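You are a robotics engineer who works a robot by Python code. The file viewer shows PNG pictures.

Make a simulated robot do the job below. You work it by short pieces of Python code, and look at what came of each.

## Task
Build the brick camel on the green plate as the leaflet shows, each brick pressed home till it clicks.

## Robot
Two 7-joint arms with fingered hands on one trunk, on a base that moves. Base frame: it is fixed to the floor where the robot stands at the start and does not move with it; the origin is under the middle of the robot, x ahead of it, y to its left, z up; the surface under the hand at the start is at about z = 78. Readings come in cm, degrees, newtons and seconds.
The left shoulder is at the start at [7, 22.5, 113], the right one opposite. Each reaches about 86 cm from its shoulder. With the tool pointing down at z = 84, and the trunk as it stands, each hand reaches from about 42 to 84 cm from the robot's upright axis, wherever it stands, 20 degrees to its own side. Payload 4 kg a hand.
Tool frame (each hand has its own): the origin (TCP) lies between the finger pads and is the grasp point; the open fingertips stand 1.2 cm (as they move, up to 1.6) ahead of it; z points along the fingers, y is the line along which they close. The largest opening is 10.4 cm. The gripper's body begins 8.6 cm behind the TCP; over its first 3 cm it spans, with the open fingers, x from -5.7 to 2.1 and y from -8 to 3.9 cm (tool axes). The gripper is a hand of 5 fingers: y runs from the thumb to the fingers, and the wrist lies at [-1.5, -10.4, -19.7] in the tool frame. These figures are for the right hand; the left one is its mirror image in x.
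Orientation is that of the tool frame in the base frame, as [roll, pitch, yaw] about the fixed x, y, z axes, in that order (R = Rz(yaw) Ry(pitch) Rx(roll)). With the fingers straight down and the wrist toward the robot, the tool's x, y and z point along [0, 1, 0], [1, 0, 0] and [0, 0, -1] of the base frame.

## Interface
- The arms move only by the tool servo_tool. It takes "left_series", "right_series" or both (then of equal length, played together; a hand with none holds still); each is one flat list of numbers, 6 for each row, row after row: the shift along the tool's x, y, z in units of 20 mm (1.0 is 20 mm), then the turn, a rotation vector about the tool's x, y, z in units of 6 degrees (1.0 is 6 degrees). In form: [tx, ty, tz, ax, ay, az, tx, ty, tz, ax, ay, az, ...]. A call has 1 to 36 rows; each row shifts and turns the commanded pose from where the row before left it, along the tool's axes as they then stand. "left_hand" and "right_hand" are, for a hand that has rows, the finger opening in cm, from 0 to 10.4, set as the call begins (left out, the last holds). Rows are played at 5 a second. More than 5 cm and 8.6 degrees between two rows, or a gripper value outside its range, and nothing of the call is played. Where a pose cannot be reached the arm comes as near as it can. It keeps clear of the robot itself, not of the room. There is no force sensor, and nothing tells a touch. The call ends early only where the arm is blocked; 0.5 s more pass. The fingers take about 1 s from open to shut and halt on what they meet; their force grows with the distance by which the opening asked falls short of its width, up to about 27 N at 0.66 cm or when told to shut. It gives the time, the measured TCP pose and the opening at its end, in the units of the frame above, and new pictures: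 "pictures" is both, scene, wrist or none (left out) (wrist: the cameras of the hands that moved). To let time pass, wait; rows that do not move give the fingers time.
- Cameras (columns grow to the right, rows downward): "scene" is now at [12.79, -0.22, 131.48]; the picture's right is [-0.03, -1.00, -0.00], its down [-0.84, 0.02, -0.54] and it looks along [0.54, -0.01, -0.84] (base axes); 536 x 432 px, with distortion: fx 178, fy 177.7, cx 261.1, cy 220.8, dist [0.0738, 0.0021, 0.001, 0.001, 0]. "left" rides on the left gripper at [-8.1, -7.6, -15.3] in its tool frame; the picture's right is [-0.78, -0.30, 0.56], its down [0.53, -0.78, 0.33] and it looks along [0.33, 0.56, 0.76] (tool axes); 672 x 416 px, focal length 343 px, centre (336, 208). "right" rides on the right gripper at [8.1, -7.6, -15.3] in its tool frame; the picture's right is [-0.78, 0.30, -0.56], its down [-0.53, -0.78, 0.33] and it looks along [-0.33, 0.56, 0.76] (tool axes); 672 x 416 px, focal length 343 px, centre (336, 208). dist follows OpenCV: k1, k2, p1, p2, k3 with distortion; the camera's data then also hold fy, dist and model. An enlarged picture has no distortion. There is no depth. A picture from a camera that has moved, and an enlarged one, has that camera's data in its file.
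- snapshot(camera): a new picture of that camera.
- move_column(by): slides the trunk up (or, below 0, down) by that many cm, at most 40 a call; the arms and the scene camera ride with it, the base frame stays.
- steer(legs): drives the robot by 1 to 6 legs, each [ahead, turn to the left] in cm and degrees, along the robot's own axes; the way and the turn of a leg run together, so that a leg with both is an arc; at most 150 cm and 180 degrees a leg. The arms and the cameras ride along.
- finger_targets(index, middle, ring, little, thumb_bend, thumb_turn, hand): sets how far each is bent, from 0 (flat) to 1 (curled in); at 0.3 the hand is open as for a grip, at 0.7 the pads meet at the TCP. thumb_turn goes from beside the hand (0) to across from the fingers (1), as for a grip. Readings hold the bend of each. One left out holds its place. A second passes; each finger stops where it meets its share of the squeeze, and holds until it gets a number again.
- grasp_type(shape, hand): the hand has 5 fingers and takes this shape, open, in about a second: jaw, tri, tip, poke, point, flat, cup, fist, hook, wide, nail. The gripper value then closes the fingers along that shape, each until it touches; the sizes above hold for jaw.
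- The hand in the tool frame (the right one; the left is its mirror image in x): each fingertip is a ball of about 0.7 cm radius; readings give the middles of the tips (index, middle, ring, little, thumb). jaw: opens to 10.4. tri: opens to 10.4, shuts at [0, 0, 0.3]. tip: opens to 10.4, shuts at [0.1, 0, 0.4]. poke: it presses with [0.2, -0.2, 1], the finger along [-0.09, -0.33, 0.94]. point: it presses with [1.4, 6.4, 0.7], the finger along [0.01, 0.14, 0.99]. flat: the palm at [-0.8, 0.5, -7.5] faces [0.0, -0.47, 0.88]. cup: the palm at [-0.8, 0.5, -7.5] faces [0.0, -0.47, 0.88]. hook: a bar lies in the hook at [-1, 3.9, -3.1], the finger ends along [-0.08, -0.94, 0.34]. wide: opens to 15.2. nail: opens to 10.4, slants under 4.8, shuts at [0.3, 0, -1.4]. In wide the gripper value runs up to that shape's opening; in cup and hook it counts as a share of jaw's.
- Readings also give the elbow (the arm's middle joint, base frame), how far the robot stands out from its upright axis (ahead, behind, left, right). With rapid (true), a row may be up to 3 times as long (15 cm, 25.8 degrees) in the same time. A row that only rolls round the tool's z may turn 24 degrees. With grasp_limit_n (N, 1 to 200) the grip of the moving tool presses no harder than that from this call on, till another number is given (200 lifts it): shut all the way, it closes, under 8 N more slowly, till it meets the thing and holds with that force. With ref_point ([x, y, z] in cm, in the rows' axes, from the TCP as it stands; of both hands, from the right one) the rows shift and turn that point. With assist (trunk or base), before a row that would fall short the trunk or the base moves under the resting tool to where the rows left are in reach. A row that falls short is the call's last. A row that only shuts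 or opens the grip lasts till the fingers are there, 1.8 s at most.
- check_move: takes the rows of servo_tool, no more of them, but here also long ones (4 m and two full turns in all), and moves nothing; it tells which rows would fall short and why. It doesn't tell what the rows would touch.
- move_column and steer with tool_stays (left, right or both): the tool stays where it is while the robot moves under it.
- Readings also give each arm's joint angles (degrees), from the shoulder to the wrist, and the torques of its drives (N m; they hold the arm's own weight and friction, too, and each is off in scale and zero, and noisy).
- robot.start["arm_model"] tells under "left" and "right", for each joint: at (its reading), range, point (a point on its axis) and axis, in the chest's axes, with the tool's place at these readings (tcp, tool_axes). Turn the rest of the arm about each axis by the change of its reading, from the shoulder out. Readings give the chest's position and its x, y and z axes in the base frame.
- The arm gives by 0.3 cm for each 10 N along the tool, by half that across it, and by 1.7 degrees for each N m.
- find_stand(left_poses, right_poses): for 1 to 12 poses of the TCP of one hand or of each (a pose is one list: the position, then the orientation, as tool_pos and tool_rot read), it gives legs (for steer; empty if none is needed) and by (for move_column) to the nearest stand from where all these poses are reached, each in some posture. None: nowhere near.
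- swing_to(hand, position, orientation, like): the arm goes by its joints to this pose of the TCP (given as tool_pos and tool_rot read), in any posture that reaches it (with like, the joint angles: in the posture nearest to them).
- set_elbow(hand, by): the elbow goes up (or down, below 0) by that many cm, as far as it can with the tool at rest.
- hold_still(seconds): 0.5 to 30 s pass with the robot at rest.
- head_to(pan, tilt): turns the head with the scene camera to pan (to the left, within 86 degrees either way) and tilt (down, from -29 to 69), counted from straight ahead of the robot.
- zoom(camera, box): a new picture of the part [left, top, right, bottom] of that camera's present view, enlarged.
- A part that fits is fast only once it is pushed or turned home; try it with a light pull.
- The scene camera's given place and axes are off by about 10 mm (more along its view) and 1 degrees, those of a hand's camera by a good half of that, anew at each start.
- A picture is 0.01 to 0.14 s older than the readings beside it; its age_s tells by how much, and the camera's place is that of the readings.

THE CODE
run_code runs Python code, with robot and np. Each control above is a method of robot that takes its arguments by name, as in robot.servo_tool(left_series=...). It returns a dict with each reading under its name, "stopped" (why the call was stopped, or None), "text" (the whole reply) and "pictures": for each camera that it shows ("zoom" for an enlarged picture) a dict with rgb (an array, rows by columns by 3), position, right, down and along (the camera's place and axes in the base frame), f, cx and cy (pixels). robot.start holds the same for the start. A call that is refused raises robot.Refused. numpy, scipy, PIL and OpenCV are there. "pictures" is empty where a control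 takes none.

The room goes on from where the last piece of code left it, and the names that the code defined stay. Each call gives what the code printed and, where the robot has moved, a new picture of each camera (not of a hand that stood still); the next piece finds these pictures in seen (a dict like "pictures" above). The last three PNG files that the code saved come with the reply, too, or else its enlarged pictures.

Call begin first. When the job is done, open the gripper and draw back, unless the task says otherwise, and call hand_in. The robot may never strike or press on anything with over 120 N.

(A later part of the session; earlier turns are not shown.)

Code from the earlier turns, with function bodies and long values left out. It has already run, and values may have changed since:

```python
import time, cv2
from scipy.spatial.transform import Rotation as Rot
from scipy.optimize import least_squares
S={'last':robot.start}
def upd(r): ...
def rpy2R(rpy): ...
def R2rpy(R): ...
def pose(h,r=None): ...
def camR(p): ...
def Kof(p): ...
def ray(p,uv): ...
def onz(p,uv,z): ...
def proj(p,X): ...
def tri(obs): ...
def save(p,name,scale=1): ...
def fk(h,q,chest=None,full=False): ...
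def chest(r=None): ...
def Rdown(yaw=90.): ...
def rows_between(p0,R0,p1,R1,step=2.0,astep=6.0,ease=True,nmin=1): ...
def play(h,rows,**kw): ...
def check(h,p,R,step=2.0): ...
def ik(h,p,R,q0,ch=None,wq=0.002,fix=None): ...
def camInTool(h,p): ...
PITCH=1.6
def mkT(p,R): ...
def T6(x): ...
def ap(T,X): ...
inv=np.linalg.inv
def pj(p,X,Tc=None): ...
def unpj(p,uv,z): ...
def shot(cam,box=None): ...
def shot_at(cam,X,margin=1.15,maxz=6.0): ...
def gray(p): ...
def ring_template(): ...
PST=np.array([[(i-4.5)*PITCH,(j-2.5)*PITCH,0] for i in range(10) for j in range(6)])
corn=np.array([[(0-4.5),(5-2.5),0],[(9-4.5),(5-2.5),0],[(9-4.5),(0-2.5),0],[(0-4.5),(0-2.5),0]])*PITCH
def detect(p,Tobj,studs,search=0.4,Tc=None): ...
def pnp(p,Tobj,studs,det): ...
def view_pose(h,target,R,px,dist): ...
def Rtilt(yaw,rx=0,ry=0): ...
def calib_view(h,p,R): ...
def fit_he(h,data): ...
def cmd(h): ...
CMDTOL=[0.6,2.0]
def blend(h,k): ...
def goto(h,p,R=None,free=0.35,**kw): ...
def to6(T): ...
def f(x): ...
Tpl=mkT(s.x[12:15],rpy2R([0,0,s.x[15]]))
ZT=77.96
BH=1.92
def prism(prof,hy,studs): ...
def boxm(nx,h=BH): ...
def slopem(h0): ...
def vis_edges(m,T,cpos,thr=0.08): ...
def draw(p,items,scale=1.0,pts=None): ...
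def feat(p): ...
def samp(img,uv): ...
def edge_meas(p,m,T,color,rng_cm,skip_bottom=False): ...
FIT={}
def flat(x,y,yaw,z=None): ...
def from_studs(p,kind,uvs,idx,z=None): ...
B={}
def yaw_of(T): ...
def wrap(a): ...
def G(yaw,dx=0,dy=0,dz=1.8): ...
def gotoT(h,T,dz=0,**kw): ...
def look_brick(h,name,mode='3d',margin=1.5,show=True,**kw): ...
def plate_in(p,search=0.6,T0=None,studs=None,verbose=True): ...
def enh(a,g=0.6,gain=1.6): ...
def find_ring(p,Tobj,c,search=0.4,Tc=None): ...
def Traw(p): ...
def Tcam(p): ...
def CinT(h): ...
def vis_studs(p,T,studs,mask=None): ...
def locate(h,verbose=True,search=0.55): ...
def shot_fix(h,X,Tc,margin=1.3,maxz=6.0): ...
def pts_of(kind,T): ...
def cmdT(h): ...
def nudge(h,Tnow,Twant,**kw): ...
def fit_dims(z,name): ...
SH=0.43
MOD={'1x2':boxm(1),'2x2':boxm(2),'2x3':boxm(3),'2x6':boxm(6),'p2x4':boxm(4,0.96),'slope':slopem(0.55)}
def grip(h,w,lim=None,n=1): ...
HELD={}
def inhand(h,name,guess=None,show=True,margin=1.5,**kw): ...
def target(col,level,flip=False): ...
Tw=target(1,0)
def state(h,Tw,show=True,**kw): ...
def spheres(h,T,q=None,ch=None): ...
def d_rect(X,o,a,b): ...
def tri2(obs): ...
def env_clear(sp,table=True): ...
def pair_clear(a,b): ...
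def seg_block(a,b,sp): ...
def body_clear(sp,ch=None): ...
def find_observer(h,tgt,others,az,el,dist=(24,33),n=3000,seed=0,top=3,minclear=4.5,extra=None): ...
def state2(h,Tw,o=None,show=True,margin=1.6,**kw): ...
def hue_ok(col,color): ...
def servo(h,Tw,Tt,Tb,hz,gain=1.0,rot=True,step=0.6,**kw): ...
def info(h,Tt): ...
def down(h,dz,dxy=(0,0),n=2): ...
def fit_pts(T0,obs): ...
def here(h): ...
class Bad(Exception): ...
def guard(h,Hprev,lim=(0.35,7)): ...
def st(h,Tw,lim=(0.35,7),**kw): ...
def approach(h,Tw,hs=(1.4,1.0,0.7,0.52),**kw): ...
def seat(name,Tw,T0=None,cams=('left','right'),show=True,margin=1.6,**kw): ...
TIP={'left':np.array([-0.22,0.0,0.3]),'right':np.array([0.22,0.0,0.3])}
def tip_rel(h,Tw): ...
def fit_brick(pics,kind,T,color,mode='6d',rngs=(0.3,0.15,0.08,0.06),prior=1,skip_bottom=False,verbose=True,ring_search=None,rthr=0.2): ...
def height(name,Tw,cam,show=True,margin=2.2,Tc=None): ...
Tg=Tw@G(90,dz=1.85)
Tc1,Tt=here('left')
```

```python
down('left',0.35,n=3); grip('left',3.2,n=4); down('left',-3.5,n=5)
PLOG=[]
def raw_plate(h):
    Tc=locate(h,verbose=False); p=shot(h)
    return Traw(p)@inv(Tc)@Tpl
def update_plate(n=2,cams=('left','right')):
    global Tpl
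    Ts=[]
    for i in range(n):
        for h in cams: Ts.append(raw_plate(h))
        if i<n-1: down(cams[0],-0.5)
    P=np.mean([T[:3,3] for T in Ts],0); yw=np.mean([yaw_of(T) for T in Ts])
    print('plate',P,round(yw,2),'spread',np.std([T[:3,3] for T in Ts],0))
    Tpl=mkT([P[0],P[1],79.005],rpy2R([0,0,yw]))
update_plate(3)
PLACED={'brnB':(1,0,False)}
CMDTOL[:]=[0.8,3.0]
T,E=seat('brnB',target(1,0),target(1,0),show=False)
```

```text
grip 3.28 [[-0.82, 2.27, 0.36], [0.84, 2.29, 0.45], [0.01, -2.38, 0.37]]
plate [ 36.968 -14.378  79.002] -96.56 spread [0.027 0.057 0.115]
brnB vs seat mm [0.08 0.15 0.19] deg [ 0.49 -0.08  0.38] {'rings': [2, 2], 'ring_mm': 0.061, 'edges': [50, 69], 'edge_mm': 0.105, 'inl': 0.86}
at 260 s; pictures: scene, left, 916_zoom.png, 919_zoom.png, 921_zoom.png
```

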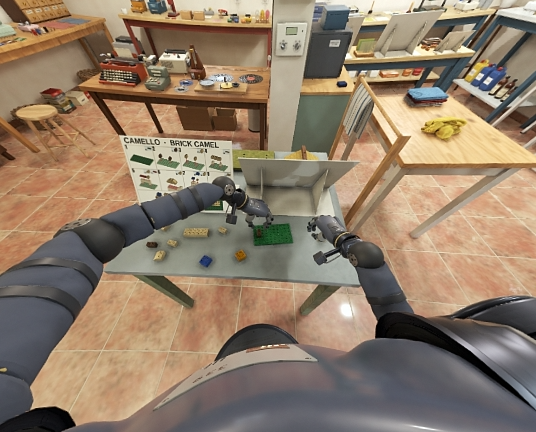

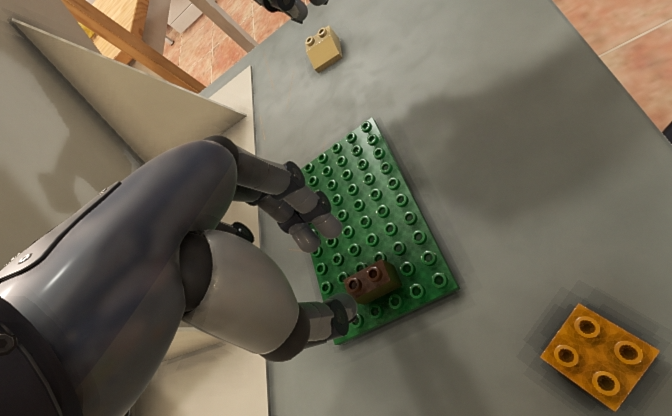

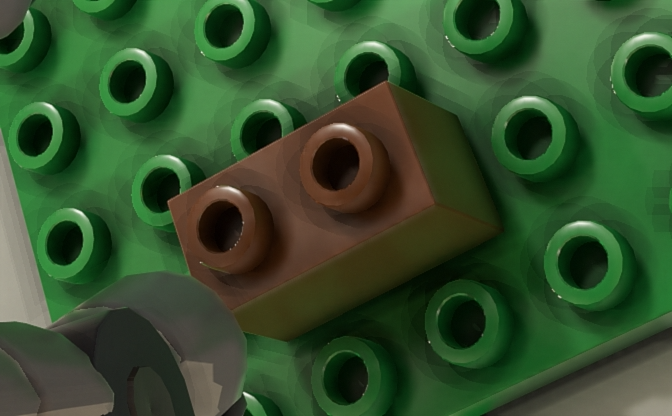

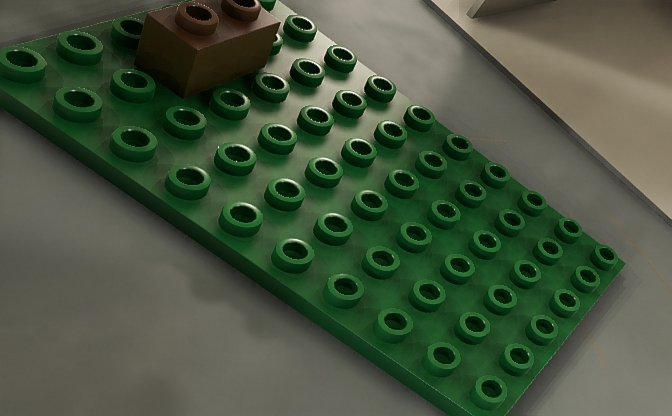

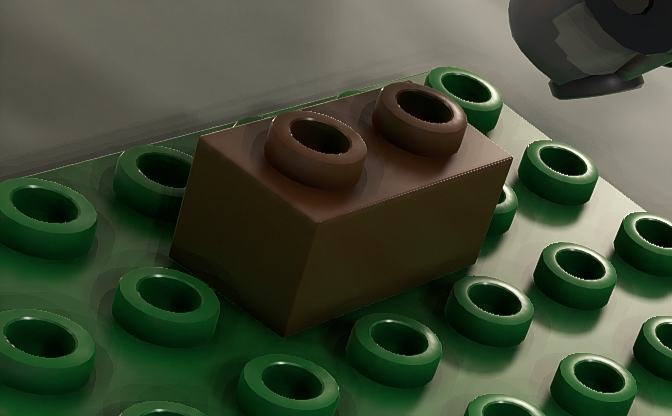

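```python
def toolest(h):
    p=shot(h); Ts=[cmdT(h),mkT(*pose(h)),Traw(p)@inv(CinT(h))]
    return mkT(np.mean([T[:3,3] for T in Ts],0),Rot.from_matrix([T[:3,:3] for T in Ts]).mean().as_matrix())
def look_rel(h,name,mode='4d',margin=1.7,show=True,**kw):
    Tt=toolest(h); b=B[name]; z=shot_fix(h,pts_of(b[0],b[2]),Tt@CinT(h),margin)
    T=fit_brick([z],b[0],b[2],b[1],'3d',verbose=False,**kw)
    if mode!='3d': T=fit_brick([z],b[0],T,b[1],mode,verbose=False,rngs=(0.1,0.06,0.05))
    i=FIT['info']; print(name,T[:3,3],'%.1f'%yaw_of(T),i)
    if show: save(np.hstack([enh(z['rgb'],0.8,1.2),draw(z,[(b[0],T)])]),'look.png')
    if sum(i['rings'])<1 or sum(i['edges'])<30 or i['inl']<0.6 or abs(T[2,3]-ZT)>0.4: raise Bad('poor fit')
    b[2]=flat(T[0,3],T[1,3],yaw_of(T))
    return Tt,T
def pick_approach(h,name,Gr,wopen):
    gotoT(h,B[name][2]@Gr,3.2,w=wopen,step=2.0,extra=2,quiet=True); upd(robot.hold_still(seconds=0.5))
    Tt,T=look_rel(h,name,margin=2.2,ring_search=0.6)
    Tg=T@Gr; nudge(h,Tt,mkT(Tg[:3,3]+[0,0,1.3],Tg[:3,:3]),step=1.0,extra=1,quiet=True); upd(robot.hold_still(seconds=0.5))
    Tt,T=look_rel(h,name); Tg=T@Gr; print('   off mm',((Tt[:3,3]-Tg[:3,3])*10).round(1))
    nudge(h,Tt,Tg,step=0.6,extra=1,quiet=True); upd(robot.hold_still(seconds=0.5))
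    for i in range(3):
        Tt,T=look_rel(h,name); Tg=T@Gr; e=to6(inv(Tg)@Tt); print('   off (tool) mm',(e[:3]*10).round(1),e[3:].round(1))
        if np.abs(e[:3]).max()<0.11 or i==2: break
        nudge(h,Tt,Tg,step=0.6,extra=1,quiet=True); upd(robot.hold_still(seconds=0.5))
    HELD[h]=(name,inv(Tt)@T)
def pick_close(h,w,lift=3.0):
    name=HELD[h][0]; grip(h,w,200,n=5); inhand(h,name,show=False)
    down(h,-0.6,n=3); Hp=HELD[h][1].copy(); inhand(h,name); guard(h,Hp,(0.35,9))
    p,R=cmd(h); goto(h,p+[0,0,lift],R,step=1.5,quiet=True)
def flip(name): B[name][2]=B[name][2]@T6([0,0,0,0,0,180])
p,R=cmd('left'); goto('left',p+[-1,3,3],R)
flip('brnA'); Tg=B['brnA'][2]@G(90,dz=1.72); print(R2rpy(Tg[:3,:3]))
print(check('left',Tg[:3,3]+[0,0,8],Tg[:3,:3]))
gotoT('left',Tg,8)
pick_approach('left','brnA',G(90,dz=1.72),3.2)
```

```text
left at [36.55 -5.75 87.98] [179.5  -0.1  -4.8] err [-0.143 -0.132  0.199] 0.51 deg w 3.28 q [69.2, 18.5, -87.1, 80.6, 95.0, -52.7, -41.6]
[-180.       0.      75.603]
every row is in reach
left fingertips at the last pose, as now bent (base frame): [[43.5, 32.0, 87.5], [43.9, 33.7, 87.5], [41.4, 36.0, 93.4], [41.5, 37.1, 94.1], [39.2, 34.1, 87.6]]
left at [41.53 33.65 87.66] [179.9  -0.3  75.5] err [ 0.281  0.211 -0.02 ] 0.33 deg w 3.28 q [63.1, 68.3, -83.8, 100.6, 58.0, -39.4, 29.9]
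brnA [41.214 33.451 77.943] -13.9 {'rings': [2], 'ring_mm': 0.074, 'edges': [77], 'edge_mm': 0.067, 'inl': 0.96}
brnA [41.188 33.409 77.837] -13.3 {'rings': [2], 'ring_mm': 0.095, 'edges': [85], 'edge_mm': 0.06, 'inl': 0.99}
   off mm [-0.3  0.8 14.7]
brnA [41.266 33.416 77.874] -13.4 {'rings': [2], 'ring_mm': 0.097, 'edges': [93], 'edge_mm': 0.066, 'inl': 1.0}
   off (tool) mm [-0.4  0.4  0.5] [ 0.3  0.2 -0.3]
at 270 s; pictures: scene, left, look.png
```

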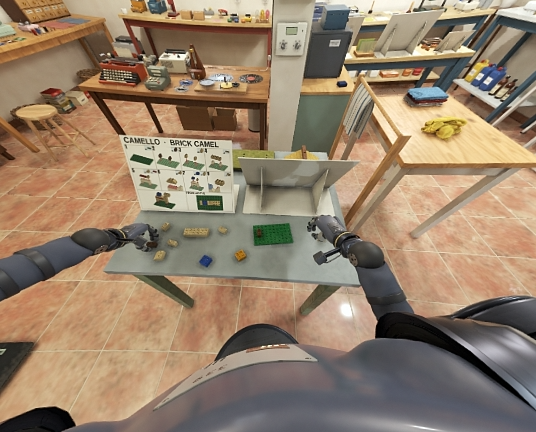

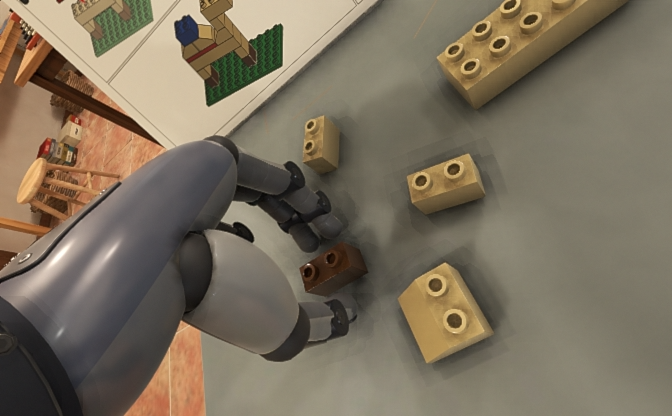

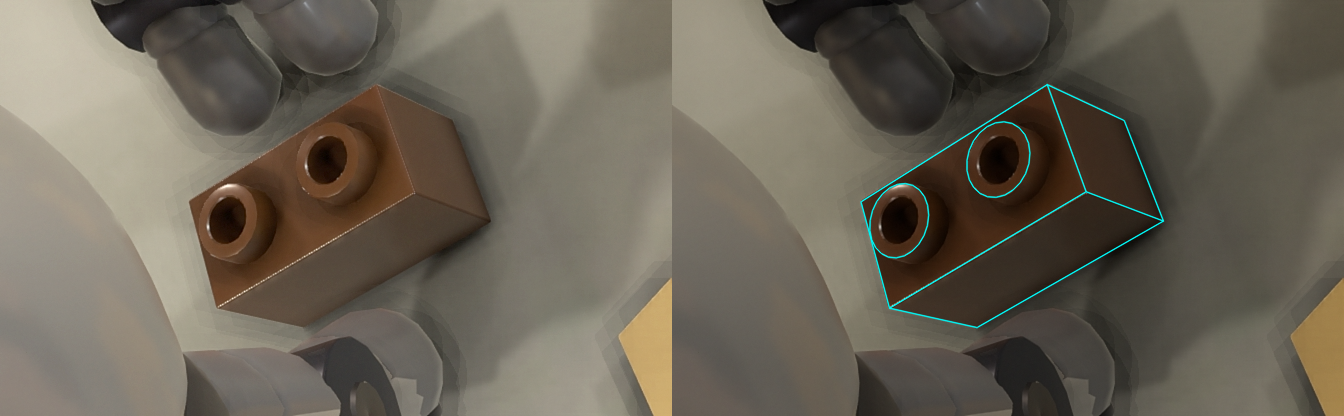

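```python
pick_close('left',1.25,lift=6)
Tw=target(6,0); Tg=Tw@inv(HELD['left'][1])
def clear_report(h,T):
    o='left' if h=='right' else 'right'
    q,e=ik(h,T[:3,3],T[:3,:3],S['last'][h+'_joint angles']); sp=spheres(h,T,q)
    print('ik %.2f'%e,q.round(0),{k:round(v,1) for k,v in env_clear(sp).items()},'other %.1f'%pair_clear(sp,spheres(o,mkT(*pose(o)),S['last'][o+'_joint angles'])))
clear_report('left',Tg); clear_report('left',mkT(Tg[:3,3]+[0,0,6],Tg[:3,:3]))
goto('left',[35,5,87],Rdown(35)); gotoT('left',Tg,6); gotoT('left',Tg,2.0,step=1.5,extra=1); upd(robot.hold_still(seconds=0.5))
Tt,Tb,E=approach('left',Tw,hs=(1.4,1.0,0.72,0.5)); info('left',Tt)
```

```text
grip 1.52 [[-0.8, 1.18, 0.33], [0.88, 1.32, 0.39], [-0.02, -1.29, 0.2]]
in hand [0.006 0.019 1.564] tilt about x,y: 1.43 0.27 yaw 87.41 {'rings': [2], 'ring_mm': 0.041, 'edges': [71], 'edge_mm': 0.066, 'inl': 0.99}
in hand [-0.006  0.041  1.665] tilt about x,y: 0.74 -0.13 yaw 89.26 {'rings': [2], 'ring_mm': 0.023, 'edges': [68], 'edge_mm': 0.077, 'inl': 0.94}
ik 0.00 [ 57.  -4. -77.  53.  84. -55. -53.] {'s2face': 10.2, 's2back': 5.3, 's1face': 16.3, 'table': 0.9} other 6.0
ik 0.00 [ 62.  -1. -78.  62.  85. -58. -45.] {'s2face': 9.8, 's2back': 6.4, 's1face': 18.9, 'table': 6.9} other 5.5
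left at [35.17  4.9  87.08] [179.9   0.   34.9] err [ 0.17 -0.1   0.08] 0.14 deg w 1.06 q [66.0, 39.9, -89.6, 107.0, 56.3, -45.5, 19.2]
left at [ 36.59 -17.05  86.35] [179.2   0.   -7.4] err [-0.114 -0.35   0.111] 0.18 deg w 1.2 q [67.6, -1.0, -86.3, 61.2, 94.1, -53.1, -44.7]
left at [ 36.85 -16.77  82.41] [179.2  -0.1  -7.4] err [ 0.146 -0.07   0.171] 0.12 deg w 1.2 q [64.0, -2.7, -87.5, 55.4, 95.0, -50.5, -50.4]
vs seat mm [-1.43 -0.57 20.8 ] deg [-0.33  1.   -0.05] | in hand [-0.02 -0.11  1.7 ] 1.8 -0.5 89.3 {'rings': [2, 2], 'ring_mm': 0.062, 'edges': [66, 68], 'edge_mm': 0.067, 'inl': 0.9}
vs seat mm [-0.12 -0.   15.03] deg [ 0.11  0.14 -0.03] | in hand [-0.02 -0.11  1.71] 1.7 -0.4 89.3 {'rings': [2, 2], 'ring_mm': 0.04, 'edges': [65, 68], 'edge_mm': 0.067, 'inl': 0.89}
vs seat mm [-0.14  0.49  8.16] deg [ 0.09  0.2  -0.03] | in hand [-0.02 -0.12  1.69] 1.8 -0.4 89.2 {'rings': [2, 2], 'ring_mm': 0.066, 'edges': [60, 70], 'edge_mm': 0.106, 'inl': 0.88}
vs seat mm [-0.56 -0.27  6.92] deg [ 0.06  0.16 -0.05] | in hand [-0.03 -0.11  1.69] 1.8 -0.5 89.3 {'rings': [2, 2], 'ring_mm': 0.072, 'edges': [60, 68], 'edge_mm': 0.097, 'inl': 0.87}
vs seat mm [-0.41  0.83  5.78] deg [0.08 0.28 0.03] | in hand [-0.03 -0.12  1.69] 1.9 -0.5 89.2 {'rings': [2, 2], 'ring_mm': 0.051, 'edges': [57, 68], 'edge_mm': 0.095, 'inl': 0.86}
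   tool-cmd mm [0.23 1.15 0.2 ] [0.27 0.18 0.08] tq [15.78, -2.23, 4.21, 5.01, 0.49, 0.29, 0.01] w 1.2
at 289 s; pictures: scene, left, inhand.png, state.png
```

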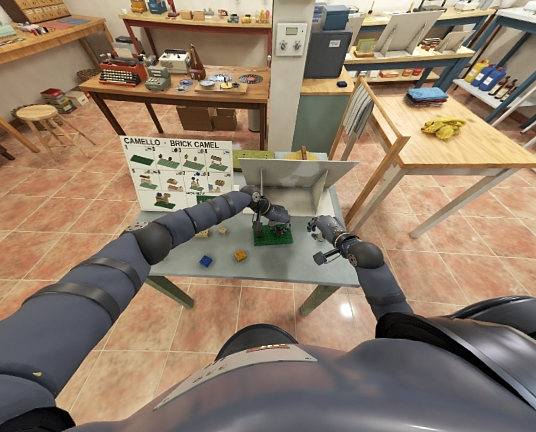

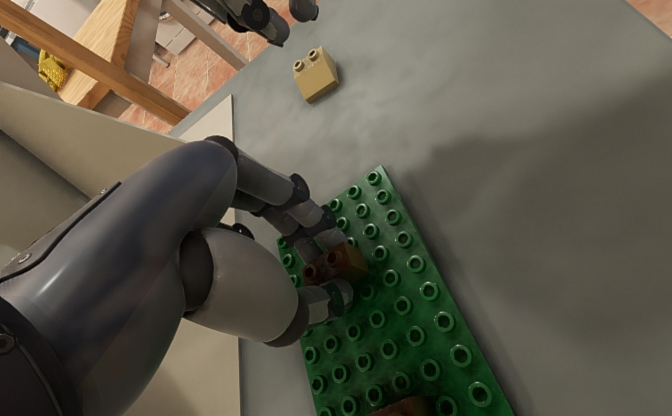

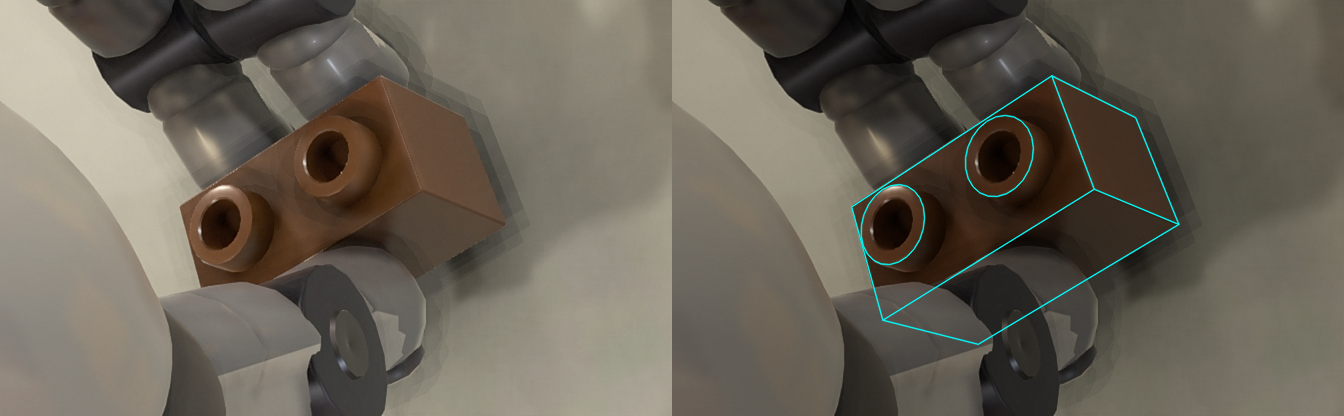

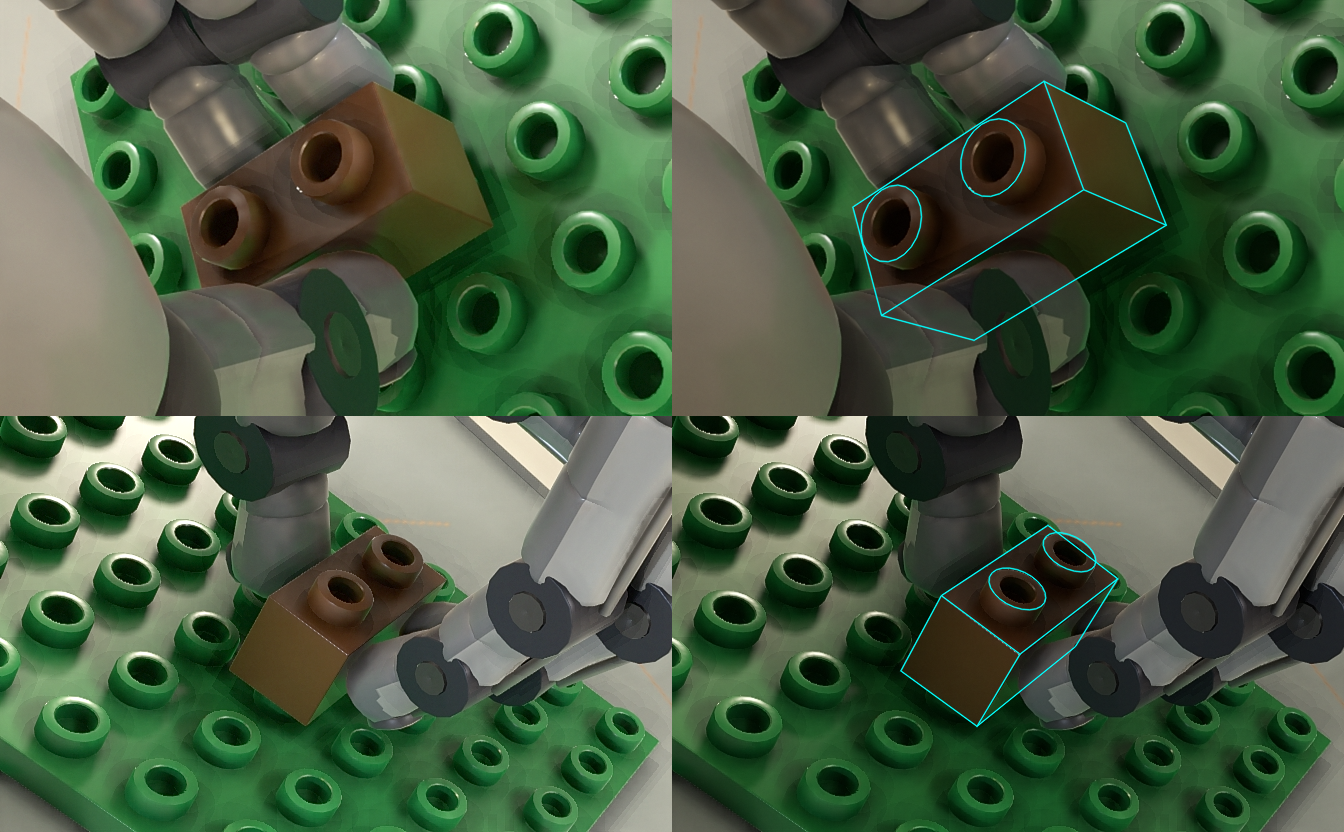

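```python
CMDTOL[:]=[2.0,5.0]
def plate_dxy(Tw,E,g=1.0): return (inv(Tpl)@Tw)[:2,:2]@(-E[:2]*g)
down('left',E[2]-0.40,dxy=plate_dxy(Tw,E,0.7)); Tt,Tb,E=st('left',Tw); info('left',Tt)
for i in range(4):
    if np.hypot(*E[:2])>0.09: break
    down('left',0.17); Tt,Tb,E=st('left',Tw); info('left',Tt)
```

```text
vs seat mm [ 0.05 -0.16  4.  ] deg [ 0.18  0.58 -0.06] | in hand [-0.02 -0.13  1.69] 2.2 -0.3 89.4 {'rings': [2, 2], 'ring_mm': 0.067, 'edges': [58, 68], 'edge_mm': 0.107, 'inl': 0.86}
   tool-cmd mm [-0.29  0.91  0.2 ] [0.31 0.16 0.03] tq [15.65, -3.17, 4.59, 5.14, 0.52, 0.32, 0.02] w 1.2
vs seat mm [-0.04 -0.21  4.08] deg [0.26 0.86 0.04] | in hand [-0.02 -0.14  1.69] 2.4 -0.3 89.2 {'rings': [2, 2], 'ring_mm': 0.086, 'edges': [60, 68], 'edge_mm': 0.107, 'inl': 0.85}
   tool-cmd mm [-0.31  0.89  1.94] [0.32 0.17 0.03] tq [15.68, -2.75, 4.85, 5.28, 0.53, 0.33, 0.0] w 1.2
vs seat mm [ 0.03 -0.22  3.6 ] deg [ 0.3   1.03 -0.07] | in hand [ 0.01 -0.14  1.57] 2.6 -0.2 89.3 {'rings': [2, 2], 'ring_mm': 0.062, 'edges': [57, 66], 'edge_mm': 0.099, 'inl': 0.86}
   tool-cmd mm [-0.65  0.87  1.97] [0.31 0.15 0.04] tq [14.93, -2.52, 3.97, 4.87, 0.45, 0.21, -0.04] w 1.21
vs seat mm [ 0.03 -0.21  3.48] deg [ 0.13  2.32 -0.08] | in hand [ 0.02 -0.19  1.32] 3.9 -0.4 89.4 {'rings': [2, 2], 'ring_mm': 0.063, 'edges': [61, 70], 'edge_mm': 0.094, 'inl': 0.89}
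   tool-cmd mm [-0.78  0.3   1.06] [0.31 0.17 0.05] tq [15.14, -2.87, 3.59, 5.26, 0.46, 0.24, 0.01] w 1.24
vs seat mm [-0.02 -0.22  3.49] deg [ 0.2   2.39 -0.03] | in hand [ 0.05 -0.19  1.3 ] 4.0 -0.4 89.3 {'rings': [2, 2], 'ring_mm': 0.082, 'edges': [61, 69], 'edge_mm': 0.097, 'inl': 0.89}
   tool-cmd mm [-1.05  0.39  2.57] [0.25 0.27 0.03] tq [12.95, -2.07, 2.94, 4.37, 0.14, 0.08, -0.09] w 1.23
at 295 s; pictures: scene, left, state.png
```

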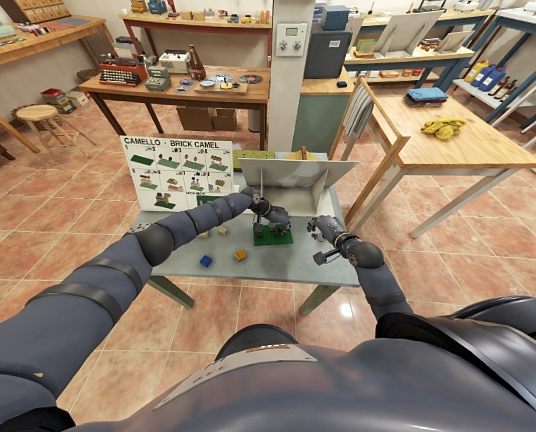

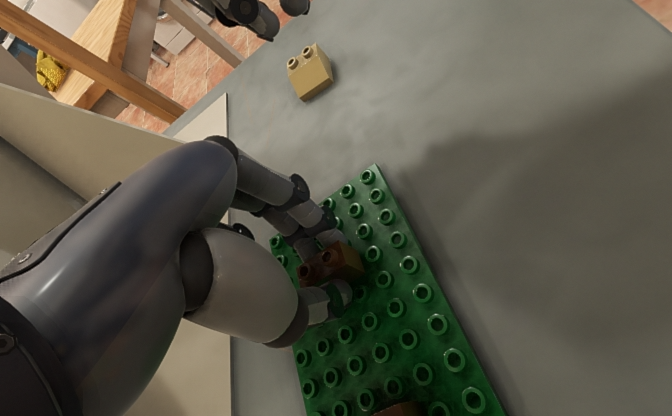

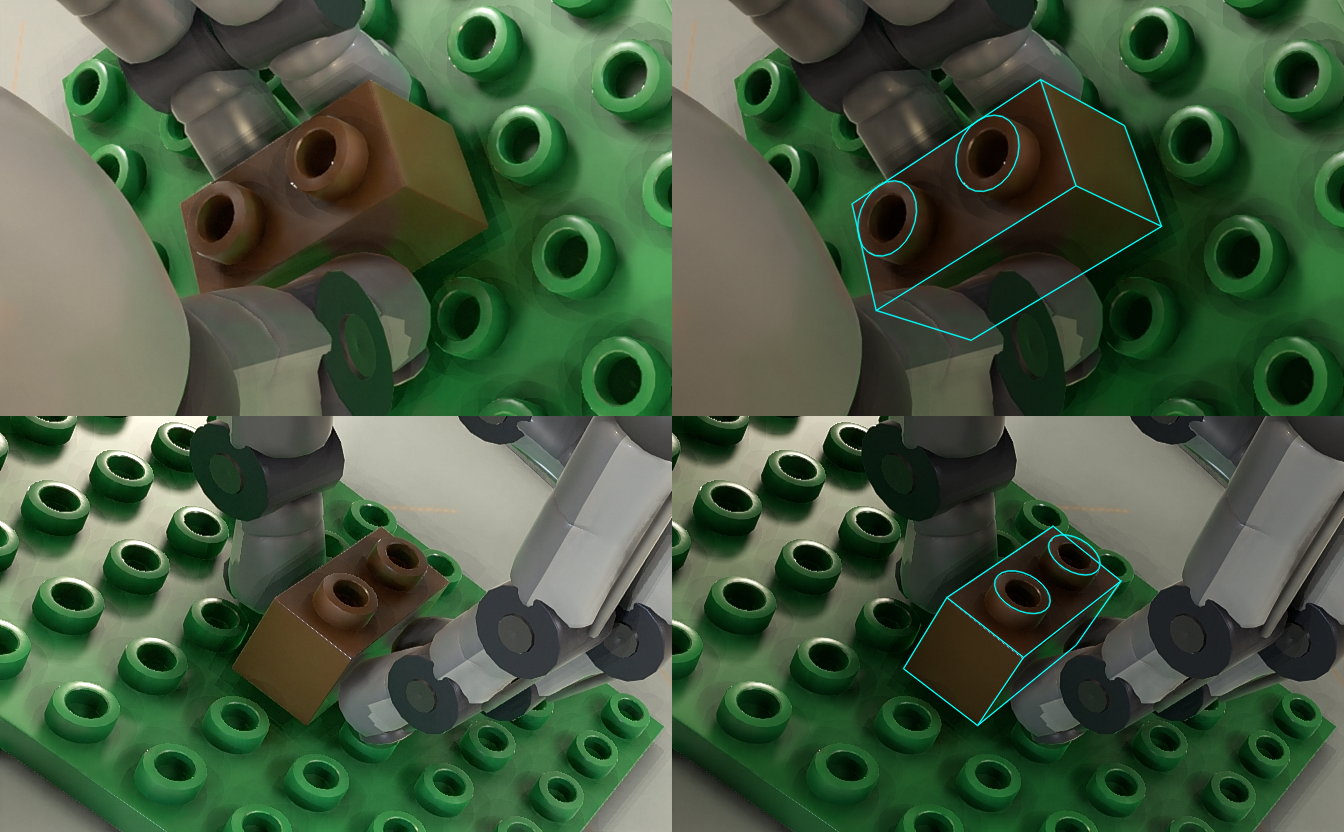

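```python
def release(h,w,up=3.6,unload=0.15):
    if unload: down(h,-unload)
    grip(h,w,n=4); p,R=cmd(h); goto(h,p+[0,0,up],R,step=1.0,quiet=True,free=0); upd(robot.hold_still(seconds=0.5))
    return HELD.pop(h)
def shape(h,s):
    r=upd(robot.grasp_type(shape=s,hand=h)); upd(robot.hold_still(seconds=0.8))
def press(h,name,Tw,at=(0,0),o=None,maxdef=1.0,stepz=0.22,zc=None,done=0.035,more=1,yaw=None,margin=2.2):
    """poke at the point 'at' of the brick; zc: height of the tip's middle over the seat at first touch"""
    o=o or ('left' if h=='right' else 'right'); m=MOD[B[name][0]]; zc=m['h']+SH+0.36+0.6 if zc is None else zc
    want=lambda z:ap(Tw,[at[0],at[1],z])[0]
    for z in (zc+1.0,zc+0.5,zc+0.15):
        Tc,Tt=here(h); tip=ap(Tt,TIP[h])[0]; p,R=cmd(h); d=want(z)-tip
        if z==zc+1.0 and np.hypot(*d[:2])>0.5 and d[2]<0:
            goto(h,p+[d[0],d[1],0],R,step=1.5,quiet=True,free=0); p,R=cmd(h); d[:2]=0
        goto(h,p+d,R,step=0.8,quiet=True,free=0,extra=1); upd(robot.hold_still(seconds=0.5))
    Tc,Tt=here(h); base=(Tt[:3,3]-cmd(h)[0])[2]; t=ap(inv(Tw)@Tt,TIP[h])[0]; print('tip',t)
    E0=None; left=more
    for i in range(14):
        dxy=(inv(Tpl)@Tw)[:2,:2]@(np.array(at)-t[:2])*0.5 if i<2 else (0,0)
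        down(h,stepz,dxy=dxy); Tc,Tt=here(h); t=ap(inv(Tw)@Tt,TIP[h])[0]; de=(Tt[:3,3]-cmd(h)[0])[2]-base
        print('tip',t,'give mm %.1f'%(de*10),'tq1',S['last'][h+'_joint torques'][0],S['last'][h+'_fingertips'][0],end='')
        E=height(name,Tw,o,margin=margin)
        if np.abs(E[3:5]).max()>7: print('TILT'); break
        if E[2]<done and np.abs(E[3:5]).max()<1.0:
            if left<=0: break
            left-=1
        if de>maxdef: print('force limit'); break
    down(h,-(max(de,0)+0.3),n=3); p,R=cmd(h); goto(h,p+[0,0,2.0],R,step=1.0,quiet=True,free=0); upd(robot.hold_still(seconds=0.5))
    return E
release('left',3.0)
T,E=seat('brnA',Tw,Tb)
shape('left','poke')
press('left','brnA',Tw)
T,E=seat('brnA',Tw,Tw)
```

```text
grip 3.14 [[-0.82, 2.22, 0.4], [0.84, 2.14, 0.44], [0.01, -2.3, 0.32]]
brnA vs seat mm [0.1  0.05 3.33] deg [0.79 2.23 0.23] {'rings': [2, 2], 'ring_mm': 0.019, 'edges': [52, 67], 'edge_mm': 0.125, 'inl': 0.87}
tip [-0.037  0.025  3.474]
tip [ 0.016 -0.001  3.358] give mm 1.0 tq1 14.6 [-0.22, 0.13, 0.26]   brnA proud mm 2.04 tilt [-1.06  5.28] {'rings': [0], 'ring_mm': None, 'edges': [44], 'edge_mm': 0.21, 'inl': 0.68}
tip [-0.067  0.125  3.147] give mm 1.1 tq1 14.07 [-0.18, 0.0, 0.3]   brnA proud mm 2.32 tilt [-4.79  0.49] {'rings': [1], 'ring_mm': 0.135, 'edges': [58], 'edge_mm': 0.175, 'inl': 0.69}
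tip [ 0.032 -0.063  3.096] give mm 2.8 tq1 13.37 [-0.13, -0.04, 0.22]   brnA proud mm 1.48 tilt [-0.22  3.49] {'rings': [1], 'ring_mm': 0.079, 'edges': [56], 'edge_mm': 0.07, 'inl': 0.7}
tip [ 0.032 -0.07   2.839] give mm 2.4 tq1 13.54 [-0.16, 0.3, 0.45]   brnA proud mm 1.30 tilt [1.66 4.12] {'rings': [1], 'ring_mm': 0.159, 'edges': [50], 'edge_mm': 0.13, 'inl': 0.86}
tip [0.587 0.033 2.628] give mm 2.5 tq1 13.82 [-0.27, -0.18, 0.08]plate: too few 2
   brnA proud mm 1.08 tilt [-3.37 -3.17] {'rings': [0], 'ring_mm': None, 'edges': [11], 'edge_mm': 0.106, 'inl': 0.82}
tip [-0.301  0.171  2.398] give mm 2.4 tq1 13.59 [-0.41, -0.83, -0.14]   brnA proud mm 0.02 tilt [ 0.58 -2.61] {'rings': [0], 'ring_mm': None, 'edges': [15], 'edge_mm': 0.013, 'inl': 0.8}
tip [-0.259  0.142  2.344] give mm 4.1 tq1 11.51 [-0.44, -0.95, -0.16]   brnA proud mm -0.02 tilt [ 0.51 -2.67] {'rings': [0], 'ring_mm': None, 'edges': [15], 'edge_mm': 0.072, 'inl': 0.8}
tip [-0.171  0.16   2.311] give mm 6.0 tq1 11.29 [-0.36, -1.04, -0.2]   brnA proud mm -0.21 tilt [-0.36 -2.89] {'rings': [0], 'ring_mm': None, 'edges': [15], 'edge_mm': 0.117, 'inl': 0.8}
tip [-0.146  0.17   2.292] give mm 8.0 tq1 10.07 [-0.37, -1.07, -0.27]   brnA proud mm 0.14 tilt [ 0.74 -2.47] {'rings': [0], 'ring_mm': None, 'edges': [15], 'edge_mm': 0.073, 'inl': 0.8}
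tip [-0.084  0.184  2.245] give mm 9.7 tq1 9.06 [-0.38, -1.11, -0.29]   brnA proud mm 0.05 tilt [ 0.34 -2.64] {'rings': [0], 'ring_mm': None, 'edges': [15], 'edge_mm': 0.045, 'inl': 0.8}
tip [0.    0.196 2.212] give mm 11.6 tq1 7.79 [-0.51, -1.06, -0.33]   brnA proud mm -0.18 tilt [-0.16 -2.84] {'rings': [0], 'ring_mm': None, 'edges': [15], 'edge_mm': 0.072, 'inl': 0.8}
force limit
brnA vs seat mm [ 0.23 -1.82  0.42] deg [-0.28 -2.5  -0.04] {'rings': [0, 0], 'ring_mm': None, 'edges': [25, 23], 'edge_mm': 0.033, 'inl': 0.85}
at 325 s; pictures: scene, left, state.png
```

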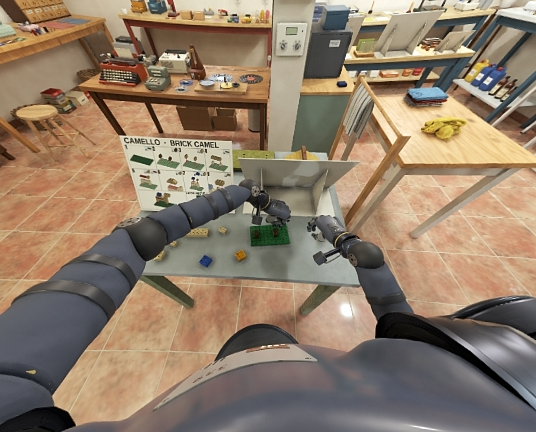

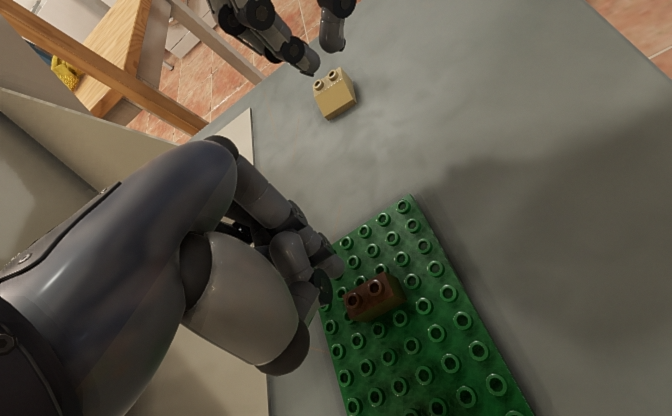

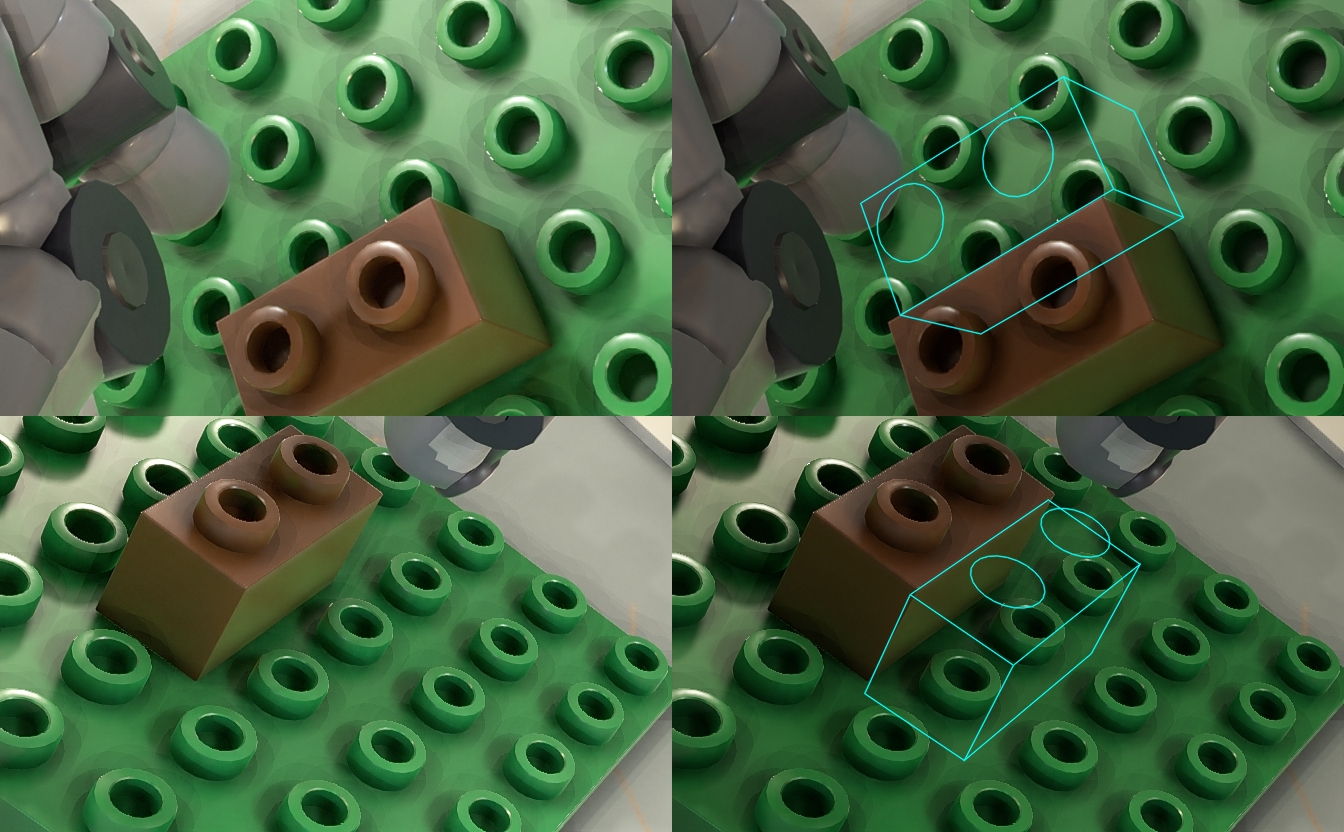

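```python
IJ=np.array([[i,j] for i in range(-2,12) for j in range(-2,8)]); EST=np.c_[(IJ[:,0]-4.5)*PITCH,(IJ[:,1]-2.5)*PITCH,np.zeros(len(IJ))]
def green_at(p,uv):
    if '_b' not in p: p['_b']=cv2.blur(p['rgb'].astype(np.float32),(9,9))
    Hh,W=p['rgb'].shape[:2]; ok=(uv[:,0]>6)&(uv[:,0]<W-6)&(uv[:,1]>6)&(uv[:,1]<Hh-6); col=samp(p['_b'],uv[None])[0]
    return ok&(col[:,1]>1.25*col[:,0])&(col[:,1]>1.2*col[:,2])
def find_plate(p,T):
    """plate pose in a picture, safe against a jump by one stud"""
    ok=green_at(p,pj(p,ap(T,EST))); idx=np.where(ok)[0]
    if len(idx)<6: return None
    fs=[(k,find_ring(p,T,EST[k],0.75)) for k in idx[::max(1,len(idx)//14)]]
    offs=np.array([f[2][:2]-EST[k][:2] for k,f in fs if f and f[1]>0.3])
    if len(offs)>=3:
        a=np.exp(2j*np.pi*offs/PITCH).mean(0); o=np.angle(a)*PITCH/2/np.pi; T=T@T6([o[0],o[1],0,0,0,0])
    for s in (0.45,0.15):
        idx=np.where(green_at(p,pj(p,ap(T,EST))))[0]
        det=[d for d in detect(p,T,EST[idx],s) if d[2]>0.35]
        if len(det)<6: return None
        T,res=pnp(p,T,EST[idx],det)
    good=np.linalg.norm(res,axis=1)<0.8; det=[d for d,g in zip(det,good) if g]
    if len(det)<6: return None
    T,res=pnp(p,T,EST[idx],det); ij=IJ[idx][[d[0] for d in det]]
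    cands=[]
    for a in range(-2,3):
        for b in range(-2,3):
            q=ij-[a,b]; out=((q[:,0]<0)|(q[:,0]>9)|(q[:,1]<0)|(q[:,1]>5)).sum(); Tn=T@T6([a*PITCH,b*PITCH,0,0,0,0])
            cands.append((out*10+np.linalg.norm(Tn[:2,3]-Tpl[:2,3]),Tn))
    FIT['plate_n']=len(det)
    return min(cands,key=lambda c:c[0])[1]
RAW={}
def locate(h,verbose=False,tol=0.55):
    p=shot(h); T=find_plate(p,Tpl)
    if T is None: raise Bad('plate not found by '+h)
    ok=green_at(p,pj(p,ap(T,PST))); z=shot_at(h,ap(T,PST[ok]),1.15); ok=green_at(z,pj(z,ap(T,PST)))
    T2=plate_in(z,0.2,T0=T,studs=PST[ok],verbose=verbose); T=T if T2 is None else T2; RAW[h]=T
    d=np.linalg.norm((T[:3,3]-Tpl[:3,3])[:2])
    if d>tol: raise Bad('plate has moved %s yaw %.1f'%(T[:3,3]-Tpl[:3,3],yaw_of(T)-yaw_of(Tpl)))
    return Tpl@inv(T)@Traw(z)
def update_plate(cams=('left','right'),k=1.0):
    global Tpl
    for h in cams: locate(h,tol=9)
    Ts=[RAW[h] for h in cams]; P=np.mean([T[:3,3] for T in Ts],0); yw=np.mean([yaw_of(T) for T in Ts])
    print('plate',P,round(yw,2),'spread',np.std([T[:3,3] for T in Ts],0),'moved',(P-Tpl[:3,3])[:2],round(yw-yaw_of(Tpl),2))
    P=Tpl[:3,3]+k*(P-Tpl[:3,3]); yw=yaw_of(Tpl)+k*(yw-yaw_of(Tpl))
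    Tpl=mkT([P[0],P[1],79.005],rpy2R([0,0,yw]))
update_plate(('right',)); update_plate()
Tw=target(6,0); T,E=seat('brnA',Tw,Tw)
p=shot('right'); save(draw(p,[('1x2',target(1,0)),('1x2',target(6,0))],1.5,pts=pj(p,ap(Tpl,corn))),'now.png')
```

```text
plate [ 37.025 -13.074  78.905] -96.51 spread [0. 0. 0.] moved [0.057 1.303] 0.05
plate [ 36.985 -13.032  78.92 ] -96.47 spread [0.04  0.042 0.015] moved [-0.041  0.042] 0.04
brnA vs seat mm [0.06 0.12 0.12] deg [ 0.49 -0.28  0.24] {'rings': [2, 2], 'ring_mm': 0.017, 'edges': [53, 57], 'edge_mm': 0.137, 'inl': 0.84}
at 325 s; pictures: state.png, now.png
```

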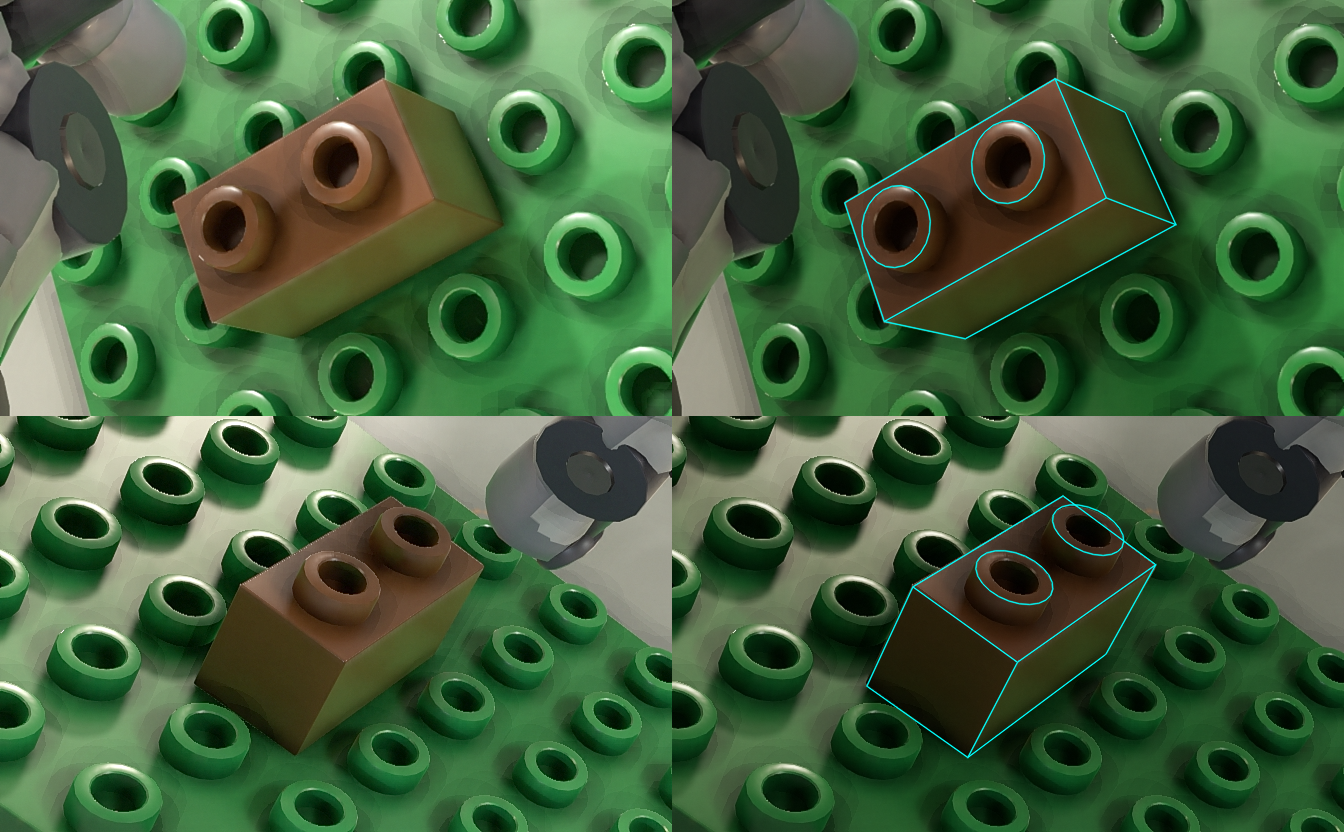

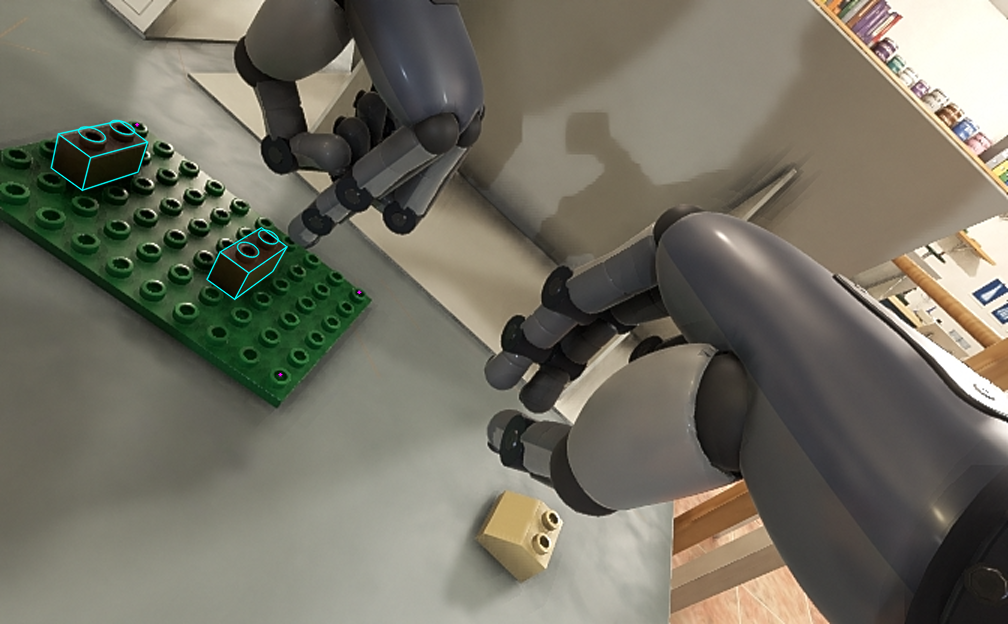

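```python
PLACED['brnA']=(6,0,False)
down('left',-1.0); shape('left','tri'); grip('left',0,200,n=5)
def tips(h): return np.array(S['last'][h+'_fingertips'])[[0,1,4]]
def test_press(h,Tw,tipv,zc,n=6,dz=0.2,R=None):
    for z in (zc+1.2,zc+0.6,zc+0.2):
        Tc,Tt=here(h); Tg=mkT(Tt[:3,3],Tt[:3,:3] if R is None else R); Tg[:3,3]=ap(Tw,[0,0,z])[0]-Tg[:3,:3]@tipv
        nudge(h,Tt,Tg,step=1.0,quiet=True,extra=1); upd(robot.hold_still(seconds=0.5))
    locate(h); p0=RAW[h][:3,3].copy(); Tc,Tt=here(h); base=(Tt[:3,3]-cmd(h)[0])[2]; tot=0
    for i in range(n):
        down(h,dz); tot+=dz; Tc,Tt=here(h); t=ap(inv(Tw)@Tt,tipv)[0]; de=(Tt[:3,3]-cmd(h)[0])[2]-base
        print(t,'give %.1f'%(de*10),'tq1',S['last'][h+'_joint torques'][0],tips(h).tolist())
        if de>0.75 or np.hypot(*t[:2])>0.35: break
    z=shot_at('right' if h=='left' else 'left',pts_of('1x2',Tw),2.5); save(enh(z['rgb'],.8,1.2),'now.png')
    down(h,-tot-0.5,n=4)
test_press('left',Tw,np.array([0,0.1,0.38]),BH+SH+0.7,n=7,R=(Tw@G(90))[:3,:3])
```

```text
grip 0.01 [[-0.78, 0.24, 0.38], [0.87, -0.01, 0.22], [-0.1, 0.03, 0.11]]
[-0.006  0.004  3.2  ] give 0.9 tq1 16.34 [[-0.78, 0.24, 0.38], [0.87, -0.01, 0.22], [-0.1, 0.03, 0.11]]
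[ 0.034 -0.004  3.137] give 2.2 tq1 14.02 [[-0.86, 0.19, 0.33], [0.87, -0.01, 0.22], [-0.1, 0.03, 0.11]]
[ 0.076 -0.002  3.126] give 4.1 tq1 13.75 [[-0.86, 0.19, 0.33], [0.87, -0.01, 0.22], [-0.1, 0.03, 0.11]]
[ 0.115 -0.011  3.106] give 5.9 tq1 11.72 [[-0.75, 0.12, 0.24], [0.87, -0.01, 0.22], [-0.1, 0.03, 0.11]]
[ 0.155 -0.017  3.09 ] give 7.8 tq1 11.17 [[-0.75, 0.12, 0.24], [0.87, -0.01, 0.22], [-0.05, -0.06, -0.02]]
at 344 s; pictures: scene, left, now.png
```

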